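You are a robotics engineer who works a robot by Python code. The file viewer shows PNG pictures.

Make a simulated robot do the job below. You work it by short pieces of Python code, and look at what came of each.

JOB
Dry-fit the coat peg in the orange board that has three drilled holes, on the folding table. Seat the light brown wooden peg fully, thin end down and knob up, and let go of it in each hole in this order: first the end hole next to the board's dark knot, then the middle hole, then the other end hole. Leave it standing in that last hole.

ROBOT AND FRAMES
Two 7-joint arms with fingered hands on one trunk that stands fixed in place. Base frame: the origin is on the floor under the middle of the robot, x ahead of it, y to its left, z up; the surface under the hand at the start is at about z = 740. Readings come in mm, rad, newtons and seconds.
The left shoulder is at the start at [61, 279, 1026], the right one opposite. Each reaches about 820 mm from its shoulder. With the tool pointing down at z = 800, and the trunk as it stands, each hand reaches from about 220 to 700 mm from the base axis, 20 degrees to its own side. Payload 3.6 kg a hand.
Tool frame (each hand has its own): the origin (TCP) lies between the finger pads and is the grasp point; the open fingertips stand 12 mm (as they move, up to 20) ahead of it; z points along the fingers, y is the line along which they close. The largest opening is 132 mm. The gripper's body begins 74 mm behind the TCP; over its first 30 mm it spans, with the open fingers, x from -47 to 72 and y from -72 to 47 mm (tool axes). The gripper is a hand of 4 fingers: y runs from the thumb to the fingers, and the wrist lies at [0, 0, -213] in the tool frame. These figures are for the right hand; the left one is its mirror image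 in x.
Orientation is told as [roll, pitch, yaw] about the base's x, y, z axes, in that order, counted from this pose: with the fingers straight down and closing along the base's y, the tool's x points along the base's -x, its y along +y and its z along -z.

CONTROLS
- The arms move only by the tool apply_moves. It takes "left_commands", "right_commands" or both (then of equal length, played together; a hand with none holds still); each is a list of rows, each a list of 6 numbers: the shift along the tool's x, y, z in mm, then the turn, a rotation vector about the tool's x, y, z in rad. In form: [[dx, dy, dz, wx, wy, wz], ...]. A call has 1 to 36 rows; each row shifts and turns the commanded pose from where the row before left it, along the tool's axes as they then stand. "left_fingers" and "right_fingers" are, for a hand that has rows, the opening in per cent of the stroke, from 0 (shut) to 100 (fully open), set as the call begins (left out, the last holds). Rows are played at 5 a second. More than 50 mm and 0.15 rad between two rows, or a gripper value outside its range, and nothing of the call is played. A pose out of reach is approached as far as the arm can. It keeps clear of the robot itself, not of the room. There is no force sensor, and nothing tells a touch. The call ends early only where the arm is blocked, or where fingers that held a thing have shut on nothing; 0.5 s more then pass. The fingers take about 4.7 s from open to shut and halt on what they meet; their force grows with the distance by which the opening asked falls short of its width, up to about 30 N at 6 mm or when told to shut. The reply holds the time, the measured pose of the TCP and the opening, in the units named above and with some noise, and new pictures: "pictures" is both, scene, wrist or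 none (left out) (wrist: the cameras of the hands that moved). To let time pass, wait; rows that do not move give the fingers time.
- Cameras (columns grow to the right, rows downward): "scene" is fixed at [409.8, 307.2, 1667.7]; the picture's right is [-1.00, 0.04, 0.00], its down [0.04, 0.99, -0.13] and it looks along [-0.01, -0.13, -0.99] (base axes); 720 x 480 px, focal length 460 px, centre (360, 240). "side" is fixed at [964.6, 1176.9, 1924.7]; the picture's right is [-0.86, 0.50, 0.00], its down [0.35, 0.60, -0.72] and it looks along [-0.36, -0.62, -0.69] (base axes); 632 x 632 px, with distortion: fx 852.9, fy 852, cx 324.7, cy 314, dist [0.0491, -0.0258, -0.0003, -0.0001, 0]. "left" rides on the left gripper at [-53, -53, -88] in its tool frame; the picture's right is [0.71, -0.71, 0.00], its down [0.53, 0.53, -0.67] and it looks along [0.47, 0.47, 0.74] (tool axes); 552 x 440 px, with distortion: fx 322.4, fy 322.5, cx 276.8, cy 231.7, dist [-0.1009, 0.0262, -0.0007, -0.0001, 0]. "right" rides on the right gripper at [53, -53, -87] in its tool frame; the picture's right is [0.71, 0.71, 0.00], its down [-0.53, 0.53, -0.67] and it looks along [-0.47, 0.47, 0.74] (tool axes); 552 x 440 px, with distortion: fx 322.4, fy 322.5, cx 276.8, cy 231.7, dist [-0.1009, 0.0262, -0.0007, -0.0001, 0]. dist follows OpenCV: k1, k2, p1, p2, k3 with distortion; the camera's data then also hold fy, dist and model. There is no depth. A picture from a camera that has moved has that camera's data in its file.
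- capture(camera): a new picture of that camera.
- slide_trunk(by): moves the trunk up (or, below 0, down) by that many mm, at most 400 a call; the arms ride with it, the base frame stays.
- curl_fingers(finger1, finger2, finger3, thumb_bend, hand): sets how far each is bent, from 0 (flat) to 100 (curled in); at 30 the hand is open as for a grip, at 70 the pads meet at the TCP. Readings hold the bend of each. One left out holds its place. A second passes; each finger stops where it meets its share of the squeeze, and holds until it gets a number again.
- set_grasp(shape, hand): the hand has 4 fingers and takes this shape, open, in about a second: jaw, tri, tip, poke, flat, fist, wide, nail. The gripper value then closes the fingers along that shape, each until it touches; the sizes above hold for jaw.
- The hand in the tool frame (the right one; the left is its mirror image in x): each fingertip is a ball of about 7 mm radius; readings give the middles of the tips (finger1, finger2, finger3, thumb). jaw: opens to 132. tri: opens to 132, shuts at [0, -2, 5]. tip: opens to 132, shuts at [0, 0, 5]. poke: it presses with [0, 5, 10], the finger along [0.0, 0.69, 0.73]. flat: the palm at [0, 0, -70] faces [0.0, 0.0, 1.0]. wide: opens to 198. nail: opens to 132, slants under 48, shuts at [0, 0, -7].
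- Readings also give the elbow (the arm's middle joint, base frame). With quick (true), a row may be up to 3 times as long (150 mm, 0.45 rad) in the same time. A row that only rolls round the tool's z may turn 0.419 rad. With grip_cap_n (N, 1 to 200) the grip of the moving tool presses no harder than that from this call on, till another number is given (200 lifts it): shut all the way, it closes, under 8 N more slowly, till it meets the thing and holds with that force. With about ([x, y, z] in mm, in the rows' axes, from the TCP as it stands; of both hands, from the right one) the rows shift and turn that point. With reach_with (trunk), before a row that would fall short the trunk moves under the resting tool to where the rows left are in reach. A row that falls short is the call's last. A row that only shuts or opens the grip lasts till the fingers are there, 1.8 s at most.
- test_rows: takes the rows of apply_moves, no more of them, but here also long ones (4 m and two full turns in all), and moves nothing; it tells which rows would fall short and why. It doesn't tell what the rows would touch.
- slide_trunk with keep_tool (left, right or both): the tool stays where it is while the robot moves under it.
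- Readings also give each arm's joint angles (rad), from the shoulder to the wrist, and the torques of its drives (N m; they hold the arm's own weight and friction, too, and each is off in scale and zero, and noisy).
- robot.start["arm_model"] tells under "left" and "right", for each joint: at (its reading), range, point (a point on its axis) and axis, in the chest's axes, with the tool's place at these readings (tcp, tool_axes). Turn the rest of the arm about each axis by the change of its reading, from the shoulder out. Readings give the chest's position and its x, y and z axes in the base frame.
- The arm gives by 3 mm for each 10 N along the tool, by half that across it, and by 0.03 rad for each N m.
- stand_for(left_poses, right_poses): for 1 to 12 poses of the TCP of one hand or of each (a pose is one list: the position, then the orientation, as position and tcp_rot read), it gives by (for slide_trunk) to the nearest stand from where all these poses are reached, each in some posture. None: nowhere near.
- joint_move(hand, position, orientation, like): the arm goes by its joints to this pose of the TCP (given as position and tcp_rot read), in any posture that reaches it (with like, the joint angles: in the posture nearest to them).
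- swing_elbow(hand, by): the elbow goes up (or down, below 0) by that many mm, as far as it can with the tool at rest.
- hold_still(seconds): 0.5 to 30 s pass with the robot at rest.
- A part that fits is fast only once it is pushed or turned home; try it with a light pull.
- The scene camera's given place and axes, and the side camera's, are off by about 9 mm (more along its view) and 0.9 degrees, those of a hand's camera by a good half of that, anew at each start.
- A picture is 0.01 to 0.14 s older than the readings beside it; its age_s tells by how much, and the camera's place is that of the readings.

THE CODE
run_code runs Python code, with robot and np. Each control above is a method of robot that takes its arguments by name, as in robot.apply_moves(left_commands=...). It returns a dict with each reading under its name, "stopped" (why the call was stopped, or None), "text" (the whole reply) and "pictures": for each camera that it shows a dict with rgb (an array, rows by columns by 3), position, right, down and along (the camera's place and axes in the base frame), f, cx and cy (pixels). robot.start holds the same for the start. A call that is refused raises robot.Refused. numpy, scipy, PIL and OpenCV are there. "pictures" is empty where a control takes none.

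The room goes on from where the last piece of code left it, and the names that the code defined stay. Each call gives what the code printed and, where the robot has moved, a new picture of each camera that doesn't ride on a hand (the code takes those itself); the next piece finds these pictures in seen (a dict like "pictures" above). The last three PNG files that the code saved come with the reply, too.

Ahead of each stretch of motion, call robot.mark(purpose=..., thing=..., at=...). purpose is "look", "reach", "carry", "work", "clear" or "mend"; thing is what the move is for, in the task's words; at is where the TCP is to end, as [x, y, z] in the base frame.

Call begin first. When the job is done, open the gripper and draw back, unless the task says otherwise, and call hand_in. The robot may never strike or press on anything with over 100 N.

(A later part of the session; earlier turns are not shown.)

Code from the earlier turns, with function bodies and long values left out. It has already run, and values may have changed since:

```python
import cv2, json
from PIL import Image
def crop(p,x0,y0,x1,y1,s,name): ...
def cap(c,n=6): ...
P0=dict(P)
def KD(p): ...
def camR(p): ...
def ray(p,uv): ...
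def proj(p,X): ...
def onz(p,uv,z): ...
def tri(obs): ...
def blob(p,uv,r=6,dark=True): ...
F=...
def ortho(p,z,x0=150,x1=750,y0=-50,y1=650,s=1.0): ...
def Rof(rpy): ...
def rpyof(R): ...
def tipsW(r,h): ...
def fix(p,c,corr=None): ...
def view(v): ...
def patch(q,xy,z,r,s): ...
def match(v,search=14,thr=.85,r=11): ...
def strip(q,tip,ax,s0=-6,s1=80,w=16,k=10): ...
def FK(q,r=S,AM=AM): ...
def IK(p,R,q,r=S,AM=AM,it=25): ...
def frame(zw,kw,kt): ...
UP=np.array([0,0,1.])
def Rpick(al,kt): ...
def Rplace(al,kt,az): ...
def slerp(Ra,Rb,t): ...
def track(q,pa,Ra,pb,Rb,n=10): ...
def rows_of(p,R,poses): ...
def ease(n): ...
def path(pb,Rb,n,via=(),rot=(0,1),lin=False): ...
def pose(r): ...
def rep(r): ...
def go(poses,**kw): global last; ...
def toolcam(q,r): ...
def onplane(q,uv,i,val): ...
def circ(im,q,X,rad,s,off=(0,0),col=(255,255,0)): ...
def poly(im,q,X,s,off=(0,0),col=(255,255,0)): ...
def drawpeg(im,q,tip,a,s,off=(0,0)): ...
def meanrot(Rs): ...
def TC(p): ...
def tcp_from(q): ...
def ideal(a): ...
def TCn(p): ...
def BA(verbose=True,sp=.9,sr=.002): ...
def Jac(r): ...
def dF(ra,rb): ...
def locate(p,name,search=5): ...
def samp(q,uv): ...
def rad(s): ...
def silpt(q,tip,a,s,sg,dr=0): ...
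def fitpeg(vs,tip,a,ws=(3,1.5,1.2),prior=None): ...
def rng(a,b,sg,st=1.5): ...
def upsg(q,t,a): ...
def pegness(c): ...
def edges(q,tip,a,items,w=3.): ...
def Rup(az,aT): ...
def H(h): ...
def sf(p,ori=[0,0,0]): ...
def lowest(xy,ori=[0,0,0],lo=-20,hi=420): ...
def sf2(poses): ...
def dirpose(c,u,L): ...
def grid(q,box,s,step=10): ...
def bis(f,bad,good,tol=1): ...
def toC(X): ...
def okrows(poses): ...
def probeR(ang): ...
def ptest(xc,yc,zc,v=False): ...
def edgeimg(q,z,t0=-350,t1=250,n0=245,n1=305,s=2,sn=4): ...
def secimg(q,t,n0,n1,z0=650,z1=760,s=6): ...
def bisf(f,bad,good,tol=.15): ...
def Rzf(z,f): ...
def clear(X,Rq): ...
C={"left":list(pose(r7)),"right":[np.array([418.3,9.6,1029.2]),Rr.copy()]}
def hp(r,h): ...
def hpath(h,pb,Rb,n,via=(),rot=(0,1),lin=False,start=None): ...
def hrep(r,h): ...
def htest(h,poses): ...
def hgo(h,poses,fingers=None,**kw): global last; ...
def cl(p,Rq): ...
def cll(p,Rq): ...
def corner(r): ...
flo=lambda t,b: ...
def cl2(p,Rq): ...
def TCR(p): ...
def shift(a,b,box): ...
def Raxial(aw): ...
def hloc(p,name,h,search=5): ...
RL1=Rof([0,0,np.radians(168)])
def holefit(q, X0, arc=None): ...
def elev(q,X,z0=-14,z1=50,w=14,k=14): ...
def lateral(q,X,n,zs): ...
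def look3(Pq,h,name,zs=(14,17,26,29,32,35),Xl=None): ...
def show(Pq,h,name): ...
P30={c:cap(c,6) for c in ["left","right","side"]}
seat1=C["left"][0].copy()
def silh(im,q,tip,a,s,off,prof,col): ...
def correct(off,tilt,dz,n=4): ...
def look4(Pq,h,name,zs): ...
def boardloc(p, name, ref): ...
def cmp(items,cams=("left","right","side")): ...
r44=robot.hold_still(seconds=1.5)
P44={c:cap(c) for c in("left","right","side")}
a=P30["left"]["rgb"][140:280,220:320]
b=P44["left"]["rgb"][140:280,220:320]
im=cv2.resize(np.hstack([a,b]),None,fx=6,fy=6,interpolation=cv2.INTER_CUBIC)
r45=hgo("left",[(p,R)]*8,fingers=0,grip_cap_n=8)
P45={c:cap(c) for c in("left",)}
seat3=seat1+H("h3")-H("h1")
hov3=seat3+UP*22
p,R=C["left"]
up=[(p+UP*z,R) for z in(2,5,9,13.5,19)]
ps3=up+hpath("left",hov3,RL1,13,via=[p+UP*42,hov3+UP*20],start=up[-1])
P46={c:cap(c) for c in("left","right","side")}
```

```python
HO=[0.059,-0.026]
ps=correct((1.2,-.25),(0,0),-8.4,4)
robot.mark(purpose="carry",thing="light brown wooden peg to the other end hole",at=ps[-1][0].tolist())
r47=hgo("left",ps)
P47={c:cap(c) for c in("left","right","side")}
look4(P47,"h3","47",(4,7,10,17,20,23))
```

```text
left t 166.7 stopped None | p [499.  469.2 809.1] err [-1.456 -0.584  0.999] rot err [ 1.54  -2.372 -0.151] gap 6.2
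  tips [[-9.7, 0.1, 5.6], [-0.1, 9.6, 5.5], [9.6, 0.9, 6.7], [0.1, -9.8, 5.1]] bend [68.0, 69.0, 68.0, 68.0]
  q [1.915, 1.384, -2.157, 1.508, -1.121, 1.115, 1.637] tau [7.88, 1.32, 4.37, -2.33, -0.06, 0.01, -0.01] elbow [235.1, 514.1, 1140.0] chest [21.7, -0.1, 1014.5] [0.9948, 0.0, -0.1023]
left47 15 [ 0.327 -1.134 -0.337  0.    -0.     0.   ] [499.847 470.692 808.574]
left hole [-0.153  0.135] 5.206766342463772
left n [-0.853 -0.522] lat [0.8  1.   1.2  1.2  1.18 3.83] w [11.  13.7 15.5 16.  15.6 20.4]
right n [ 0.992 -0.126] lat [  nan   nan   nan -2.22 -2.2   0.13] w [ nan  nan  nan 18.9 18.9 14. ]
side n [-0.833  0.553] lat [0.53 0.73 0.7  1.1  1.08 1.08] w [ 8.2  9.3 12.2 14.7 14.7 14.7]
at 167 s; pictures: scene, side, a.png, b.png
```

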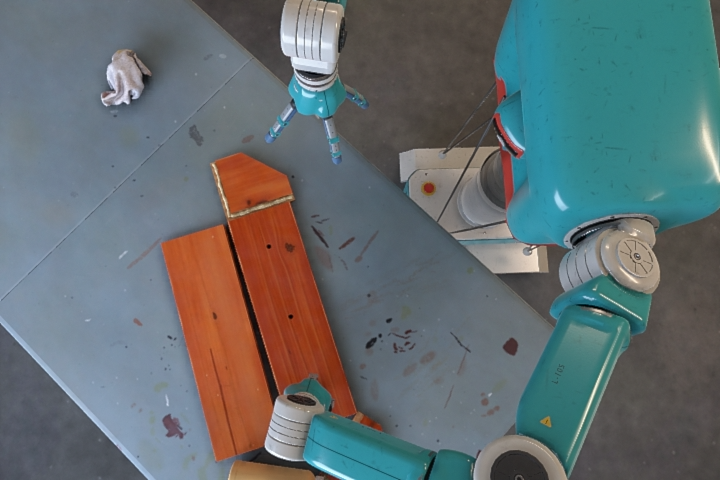

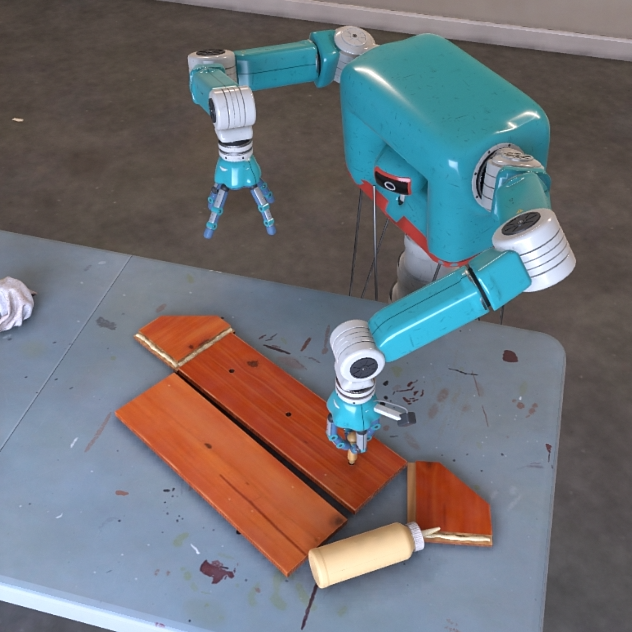

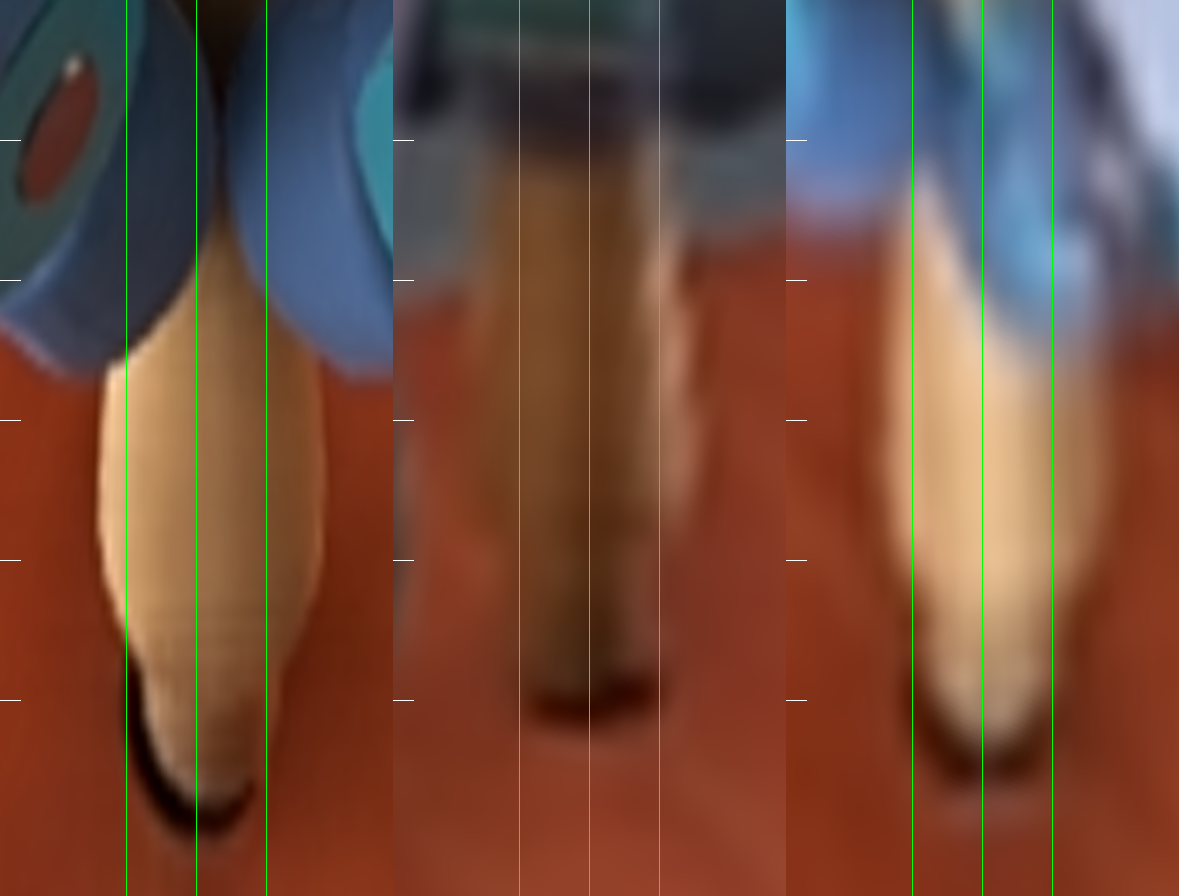

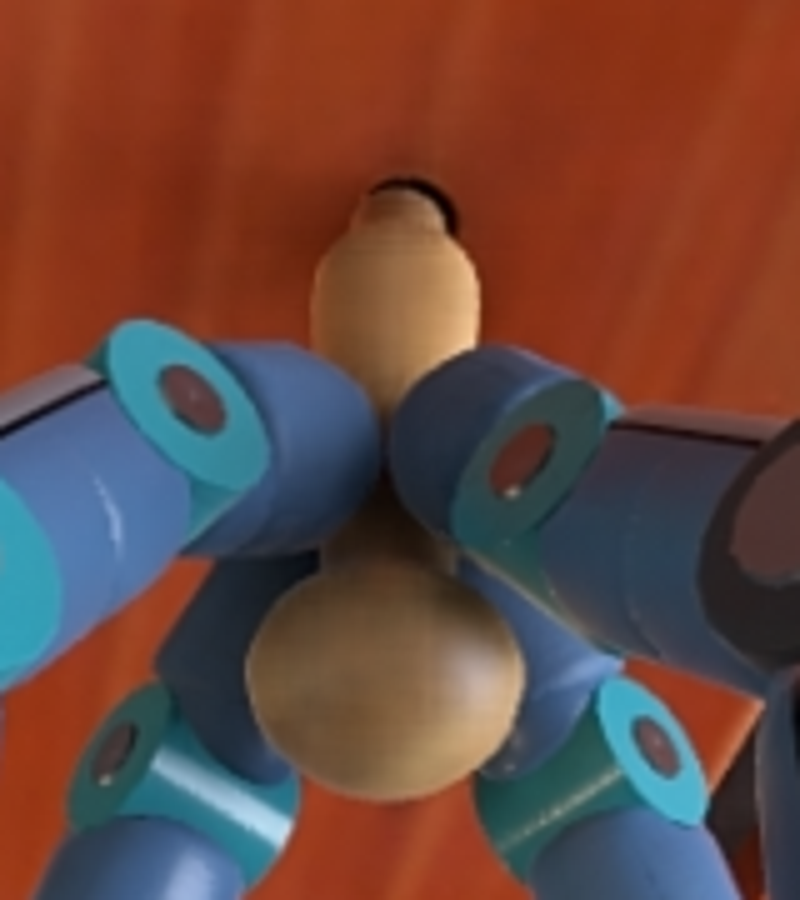

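```python
p,R=C["left"]; d=np.array([.75,.22,0])
ps=[(p+d*.7-UP*.3,R),(p+d-UP*.9,R),(p+d-UP*1.8,R),(p+d-UP*2.8,R)]
robot.mark(purpose="work",thing="light brown wooden peg into the other end hole",at=ps[-1][0].tolist())
r48=hgo("left",ps)
print(dF(r47,r48)[0])
P48={c:cap(c) for c in("left","right","side")}
look4(P48,"h3","48",(2,5,8,14,17,20))
```

```text
left t 168.0 stopped None | p [500.7 469.8 806.6] err [-0.506 -0.204  1.299] rot err [ 1.332 -3.35  -0.15 ] gap 6.3
  tips [[-9.7, 0.1, 5.6], [-0.1, 9.6, 5.5], [9.6, 0.9, 6.7], [0.1, -9.8, 5.1]] bend [68.0, 69.0, 68.0, 68.0]
  q [1.908, 1.379, -2.155, 1.503, -1.119, 1.11, 1.634] tau [7.65, 1.32, 4.2, -2.1, -0.12, -0.02, 0.06] elbow [237.4, 515.0, 1136.5] chest [21.8, -0.1, 1014.5] [0.9947, 0.0, -0.1024]
[0.243 0.096 0.475]
left48 13 [-0.505 -0.441 -0.918 -0.001  0.     0.001] [501.471 470.913 806.859]
left hole [ 0.591 -0.79 ] 6.251717941915536
left n [-0.863 -0.505] lat [-0.57 -0.45 -0.25 -0.12 -0.17 -0.17] w [10.1 12.9 14.8 15.8 15.6 15.3]
right n [ 0.992 -0.126] lat [  nan   nan   nan -1.9  -1.77 -1.72] w [ nan  nan  nan 19.5 19.8 19.9]
side n [-0.833  0.553] lat [-0.15 -0.35 -0.02  0.03  0.    0.08] w [ 8.  10.  13.4 15.  14.9 14.8]
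at 168 s; pictures: scene, side, a.png, b.png
```

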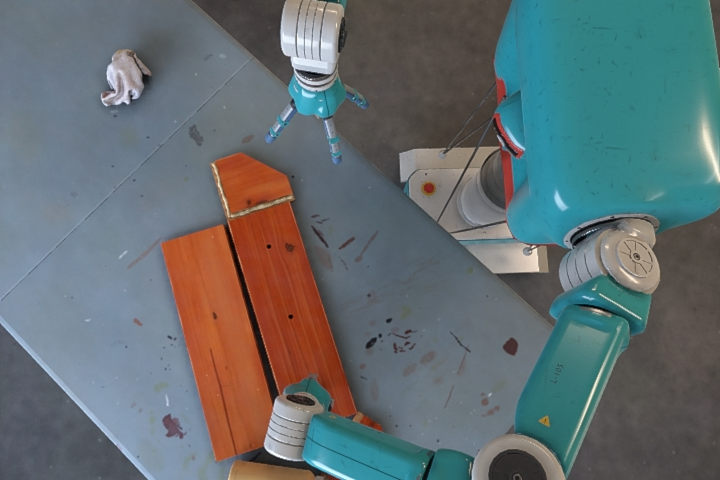

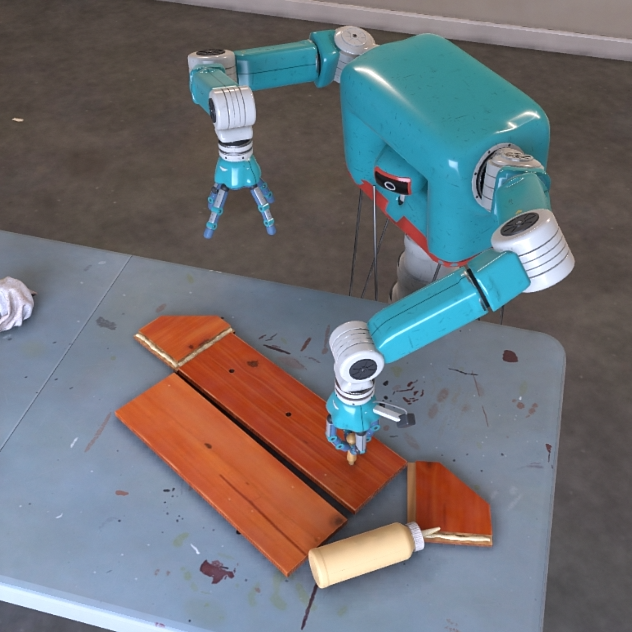

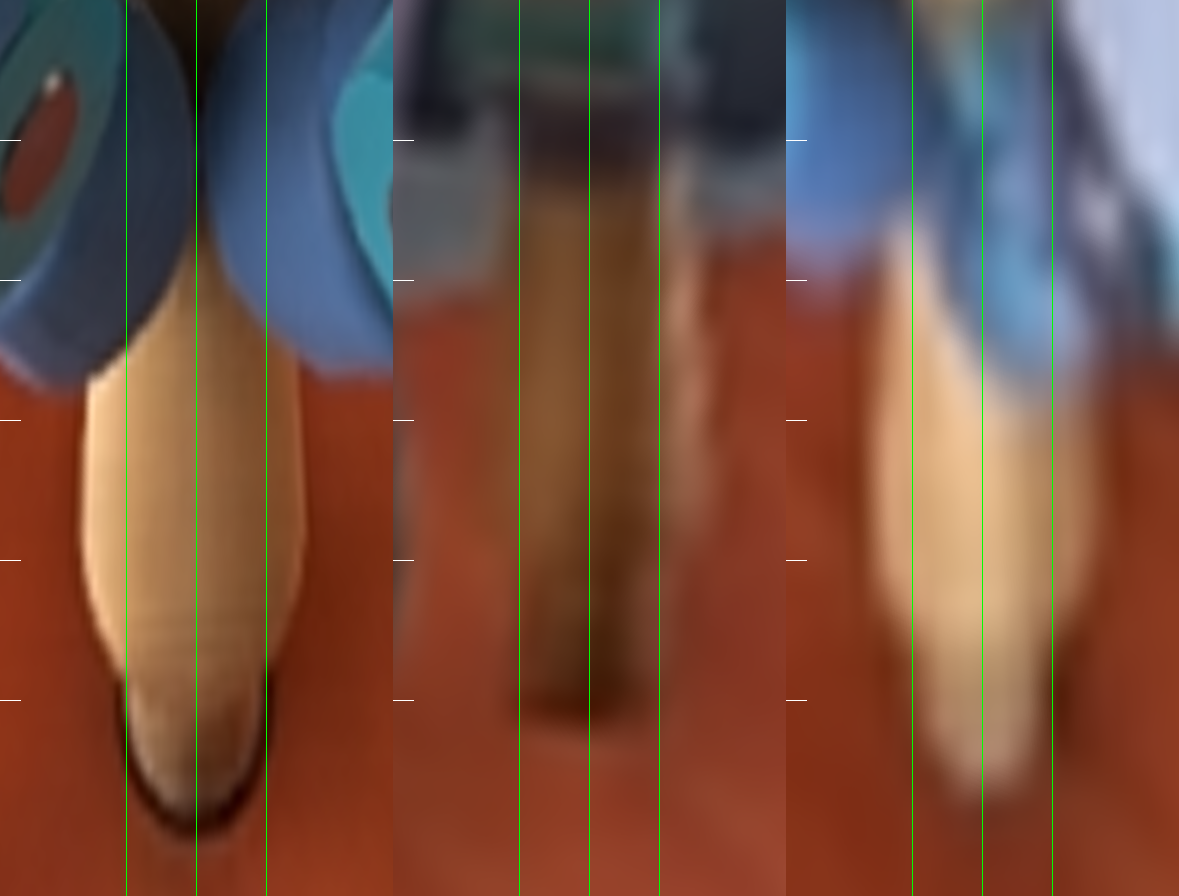

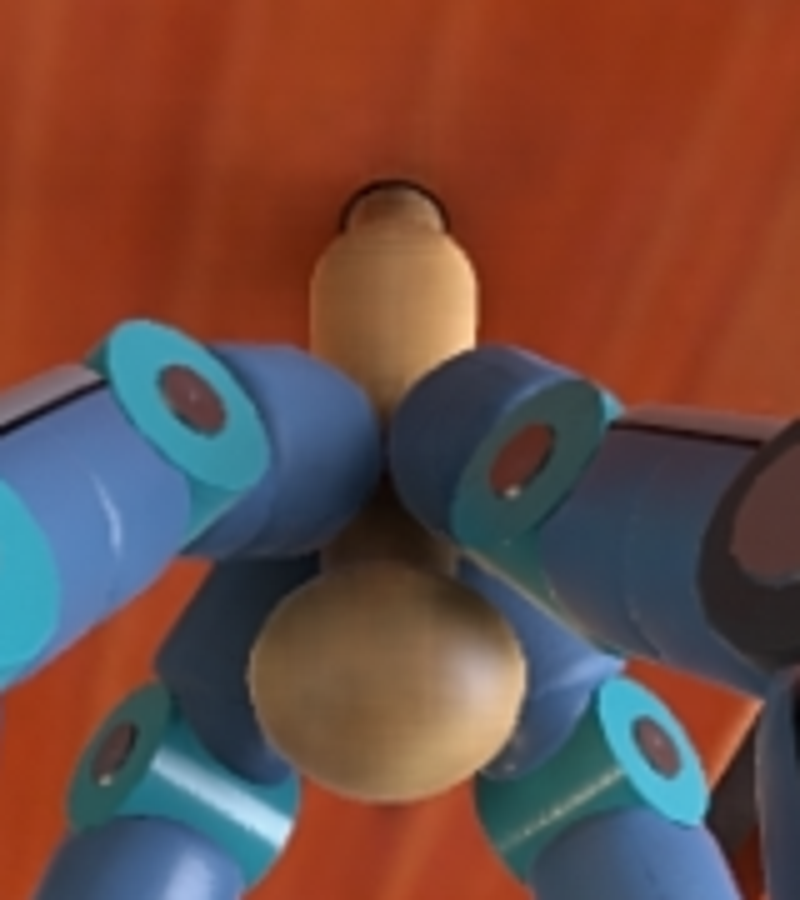

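```python
p,R=C["left"]; pb=np.array([p[0]+.2,p[1]-.1,790.8])
robot.mark(purpose="work",thing="light brown wooden peg into the other end hole",at=pb.tolist())
r49=hgo("left",[(p-UP*1.2,R),(p-UP*2.8,R),(p-UP*4.8,R)])
f=dF(r47,r49)[0]; print(f)
if f[2]<2.2:
    r49=hgo("left",hpath("left",pb,R,5,lin=True)); print(dF(r47,r49)[0])
P49={c:cap(c) for c in("left","right","side")}
cmp([(P30,"h1","30"),(P49,"h3","49")]); crop(P49["left"],190,110,350,290,5,"b.png")
```

```text
left t 169.1 stopped None | p [500.  471.7 801.8] err [-1.206  1.696  1.299] rot err [ 1.332 -3.35  -0.15 ] gap 6.3
  tips [[-9.7, 0.1, 5.6], [-0.1, 9.6, 5.5], [9.6, 0.9, 6.7], [0.1, -9.8, 5.1]] bend [68.0, 69.0, 68.0, 68.0]
  q [1.897, 1.377, -2.155, 1.504, -1.122, 1.098, 1.635] tau [8.04, 0.98, 4.08, -2.41, -0.09, 0.07, 0.03] elbow [239.9, 516.6, 1136.8] chest [21.7, -0.1, 1014.5] [0.9948, 0.0, -0.1023]
[-0.296  0.074  0.315]
left t 170.6 stopped None | p [500.2 470.  795.1] err [-1.206  0.096  4.3  ] rot err [ 1.894 -5.515 -0.146] gap 6.1
  tips [[-9.7, 0.1, 5.6], [-0.1, 9.6, 5.5], [9.6, 0.9, 6.7], [0.1, -9.8, 5.1]] bend [68.0, 69.0, 68.0, 68.0]
  q [1.88, 1.37, -2.155, 1.501, -1.124, 1.082, 1.635] tau [6.81, 0.83, 3.48, -1.73, -0.01, 0.0, 0.04] elbow [238.9, 517.3, 1130.3] chest [21.3, -0.3, 1014.6] [0.9948, 0.0, -0.1018]
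[0.25  0.496 2.878]
left30 9 [-0.197 -1.172 -1.079 -0.    -0.001  0.001] [585.5   186.336 795.043]
left 30 [-40.8  68.5 136. ]
left49 13 [-0.712 -0.463  0.402 -0.    -0.     0.001] [500.919 471.199 794.661]
left 49 [-41.2  69.4 135.7]
right30 24 [ 0.108 -0.91  -0.447  0.001 -0.001 -0.001] [464.059   3.081 937.121]
right 30 [-155.4 -272.7  272.7]
right49 24 [-0.095  0.238  0.061  0.    -0.001 -0.   ] [463.855   2.202 937.073]
right 49 [ -71.3 -557.4  272.5]
side 30 [ 384.1  989.  1167.8]
side 49 [ 468.5  705.2 1167.8]
at 171 s; pictures: scene, side, a.png, b.png
```

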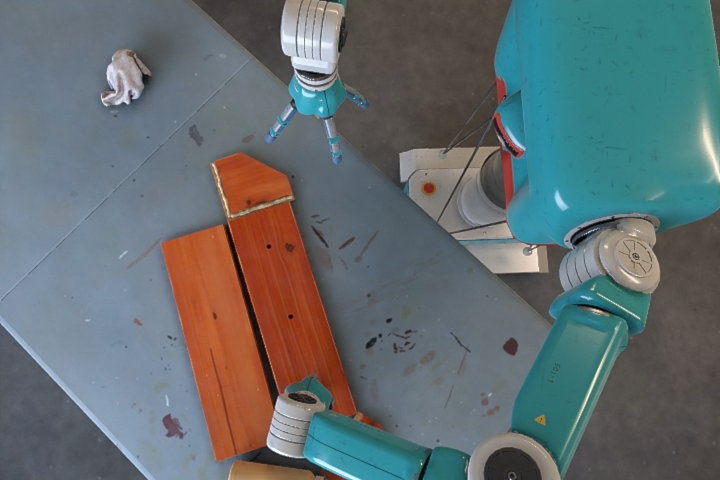

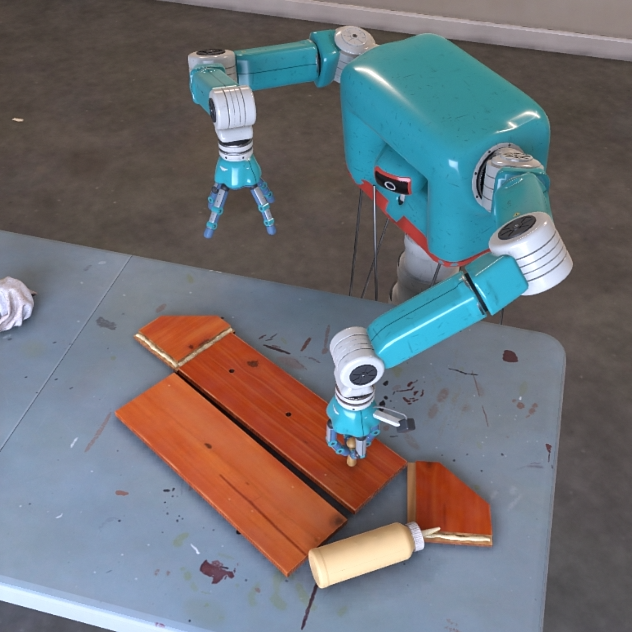

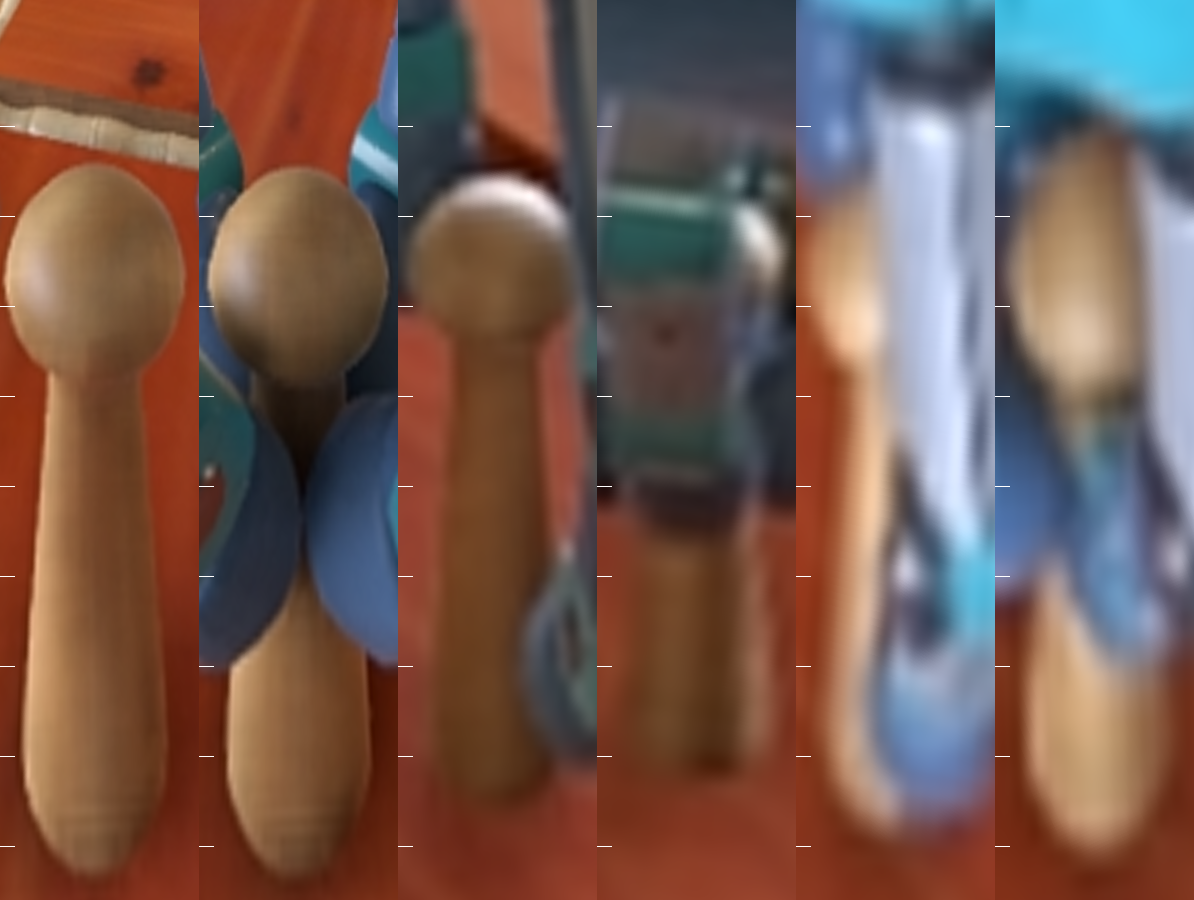

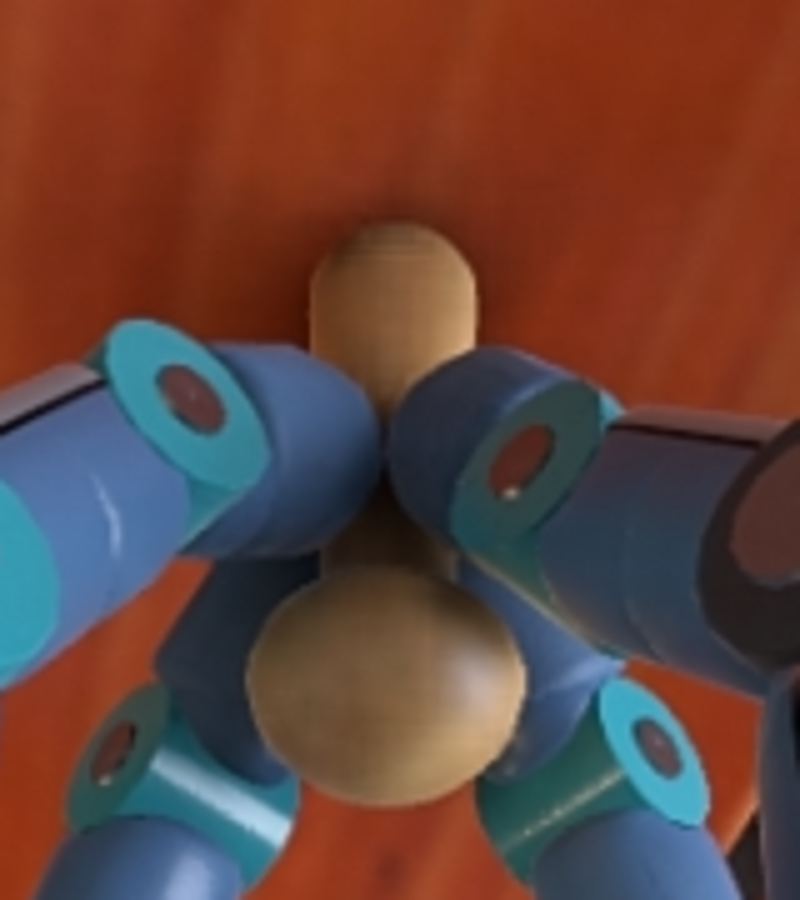

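```python
p,R=C["left"]; p1=p+UP*3.2; pend=p1+np.array([-25,-25,135.])
robot.mark(purpose="clear",thing="light brown wooden peg in the other end hole",at=pend.tolist())
lift=hpath("left",pend,R,9,via=[p1+UP*60,p1+UP*110],start=(p1,R))
ps=[(p+UP*1.2,R),(p+UP*2.4,R)]+[(p1,R)]*4
print(htest("left",ps+lift))
r50=hgo("left",ps,fingers=42)
if r50["left_finger_gap"]>38:
    r51=hgo("left",lift)
P51={c:cap(c) for c in("left","right","side","scene")}
cmp([(P30,"h1","30"),(P51,"h3","51")])
Image.fromarray(np.hstack([P51["left"]["rgb"],P51["right"]["rgb"]])).save("b.png")
Image.fromarray(np.hstack([P0["side"]["rgb"],P51["side"]["rgb"]])).save("c.png")
print([np.round(np.array(blob(P51[c],F[h][c]))-np.array(F[h][c]),2) for h in("h1","h2") for c in("side","scene")])
```

```text
every row is in reach
left t 172.0 stopped None | p [500.8 469.9 795.5] err [-0.606 -0.004  1.5  ] rot err [ 1.332 -3.35  -0.15 ] gap 53.6
  tips [[-34.8, -0.7, 5.8], [-0.1, 34.0, 4.9], [34.7, -0.1, 6.0], [0.8, -35.6, 6.4]] bend [53.0, 53.0, 53.0, 54.0]
  q [1.881, 1.368, -2.154, 1.497, -1.122, 1.086, 1.634] tau [8.19, 0.95, 4.42, -2.32, -0.07, 0.08, 0.0] elbow [241.5, 514.0, 1132.4] chest [21.8, 0.0, 1014.5] [0.9948, 0.0, -0.1023]
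left t 174.2 stopped None | p [475.8 443.7 929.7] err [-0.606 -1.204  0.7  ] rot err [ 1.332 -3.35  -0.15 ] gap 53.7
  tips [[-34.8, -0.7, 5.8], [-0.1, 34.0, 4.9], [34.7, -0.1, 6.0], [0.8, -35.6, 6.4]] bend [53.0, 53.0, 53.0, 53.0]
  q [2.192, 1.489, -2.11, 1.607, -1.108, 1.407, 1.724] tau [7.17, -1.91, 5.05, -2.48, 0.01, 0.14, 0.03] elbow [197.9, 521.9, 1178.4] chest [21.8, 0.0, 1014.3] [0.9947, 0.0, -0.1025]
left30 9 [-0.197 -1.172 -1.079 -0.    -0.001  0.001] [585.5   186.336 795.043]
left 30 [-40.8  68.5 136. ]
left51 26 [ 0.003 -1.721 -0.471  0.    -0.     0.001] [475.895 446.154 929.832]
left 51 [-66.2  44.3 270.9]
right30 24 [ 0.108 -0.91  -0.447  0.001 -0.001 -0.001] [464.059   3.081 937.121]
right 30 [-155.4 -272.7  272.7]
right51 24 [-0.215  0.226  0.133  0.    -0.001 -0.001] [464.233   2.48  936.873]
right 51 [ -70.9 -557.1  272.4]
side 30 [ 384.1  989.  1167.8]
side 51 [ 468.5  705.2 1167.8]
[array([0.09, 0.02]), array([0.01, 0.  ]), array([-0.02,  0.02]), array([-0.01,  0.  ])]
at 174 s; pictures: scene, side, a.png, b.png, c.png
```

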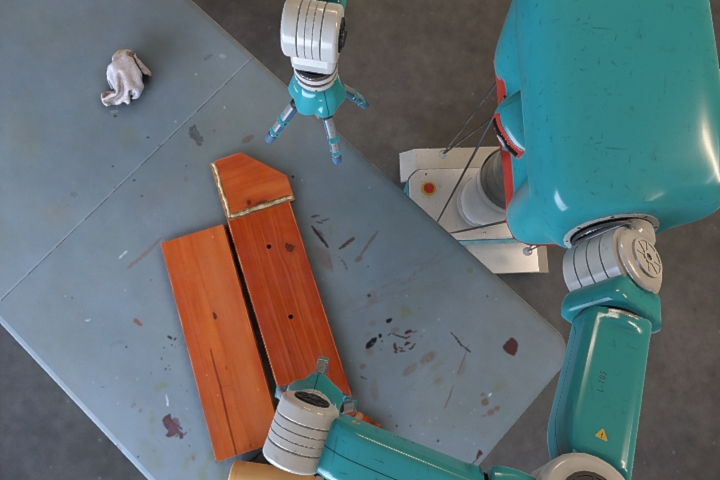

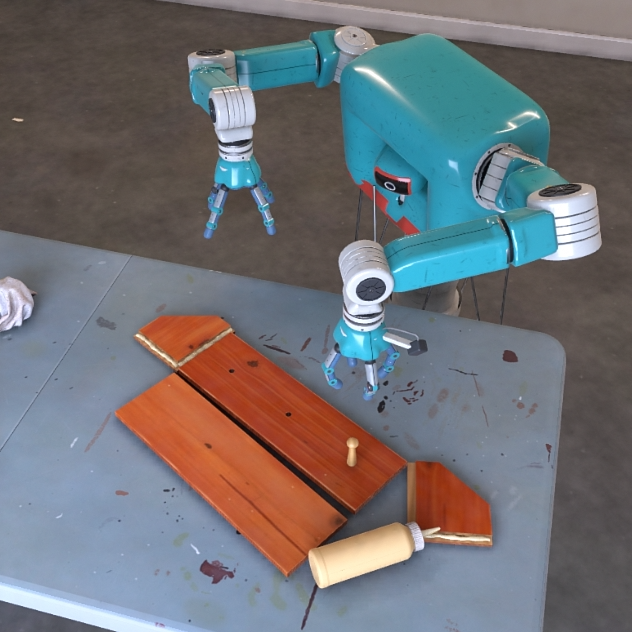

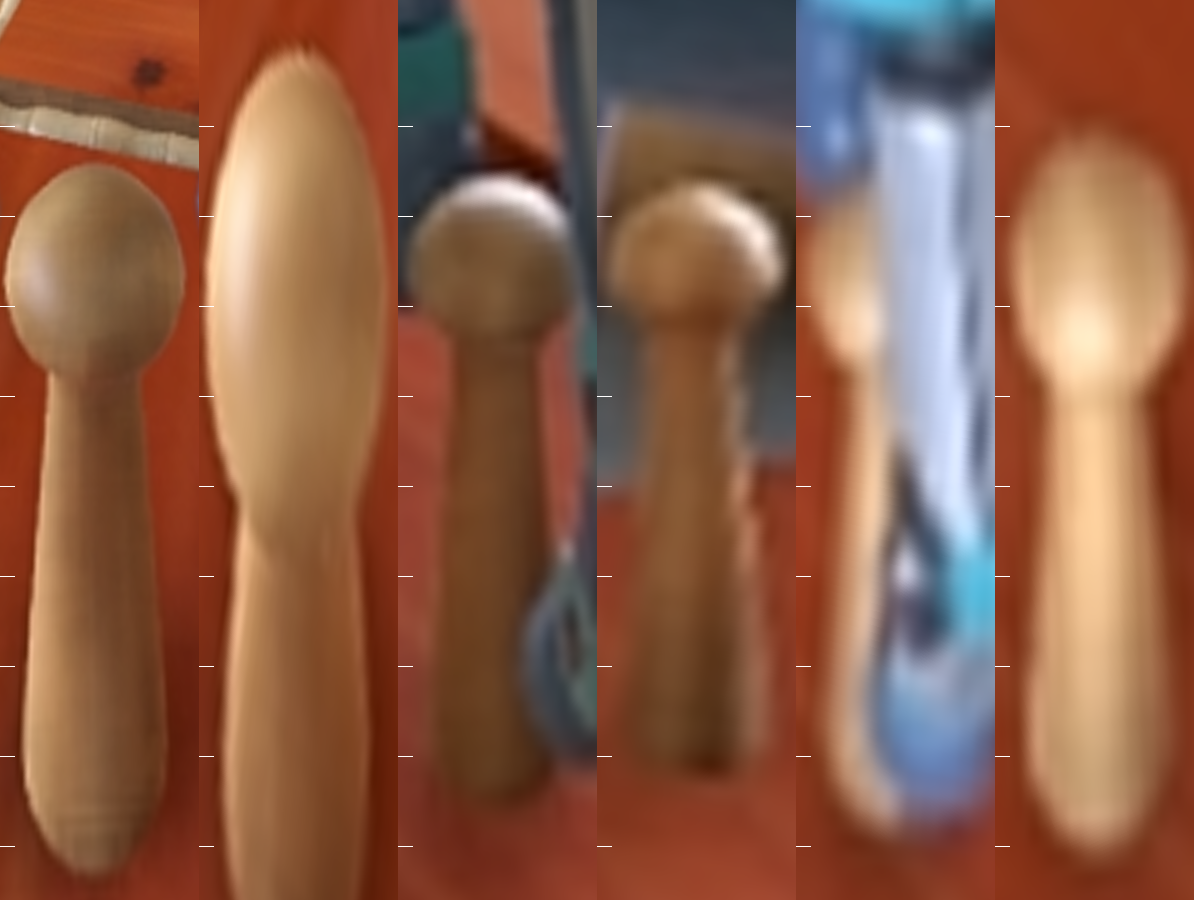

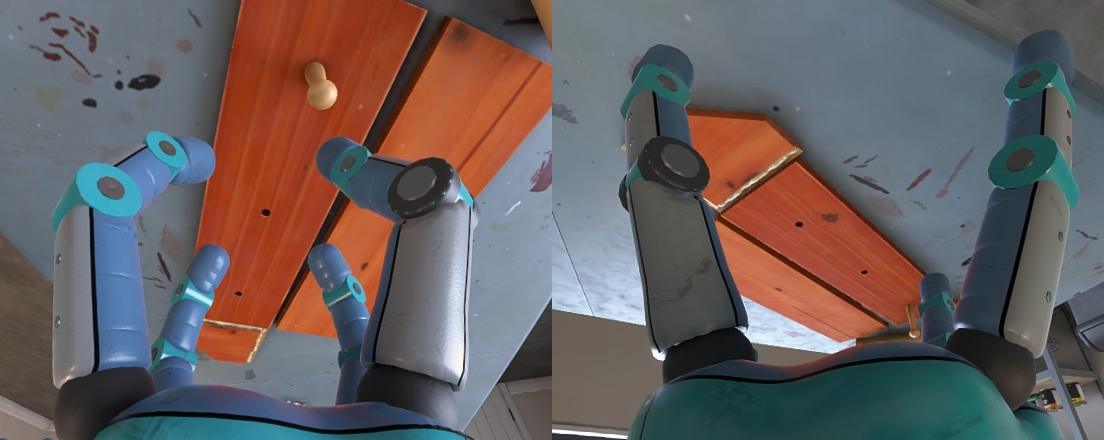

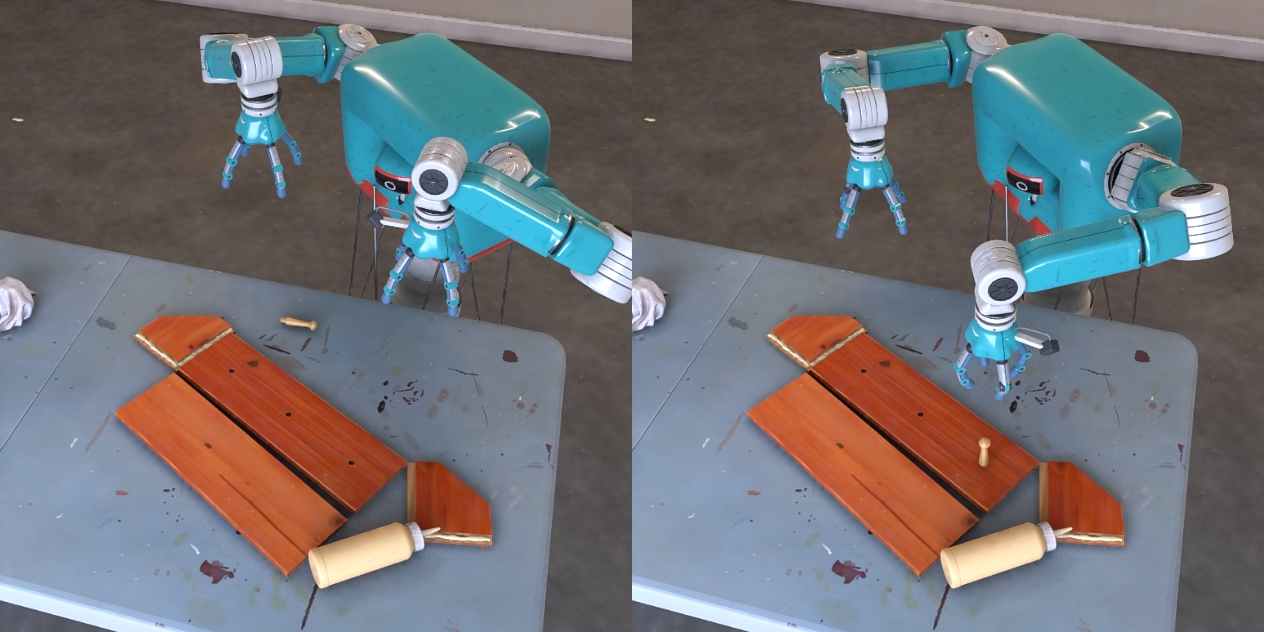

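Request:
hand_in()

```text
Handed in.
```

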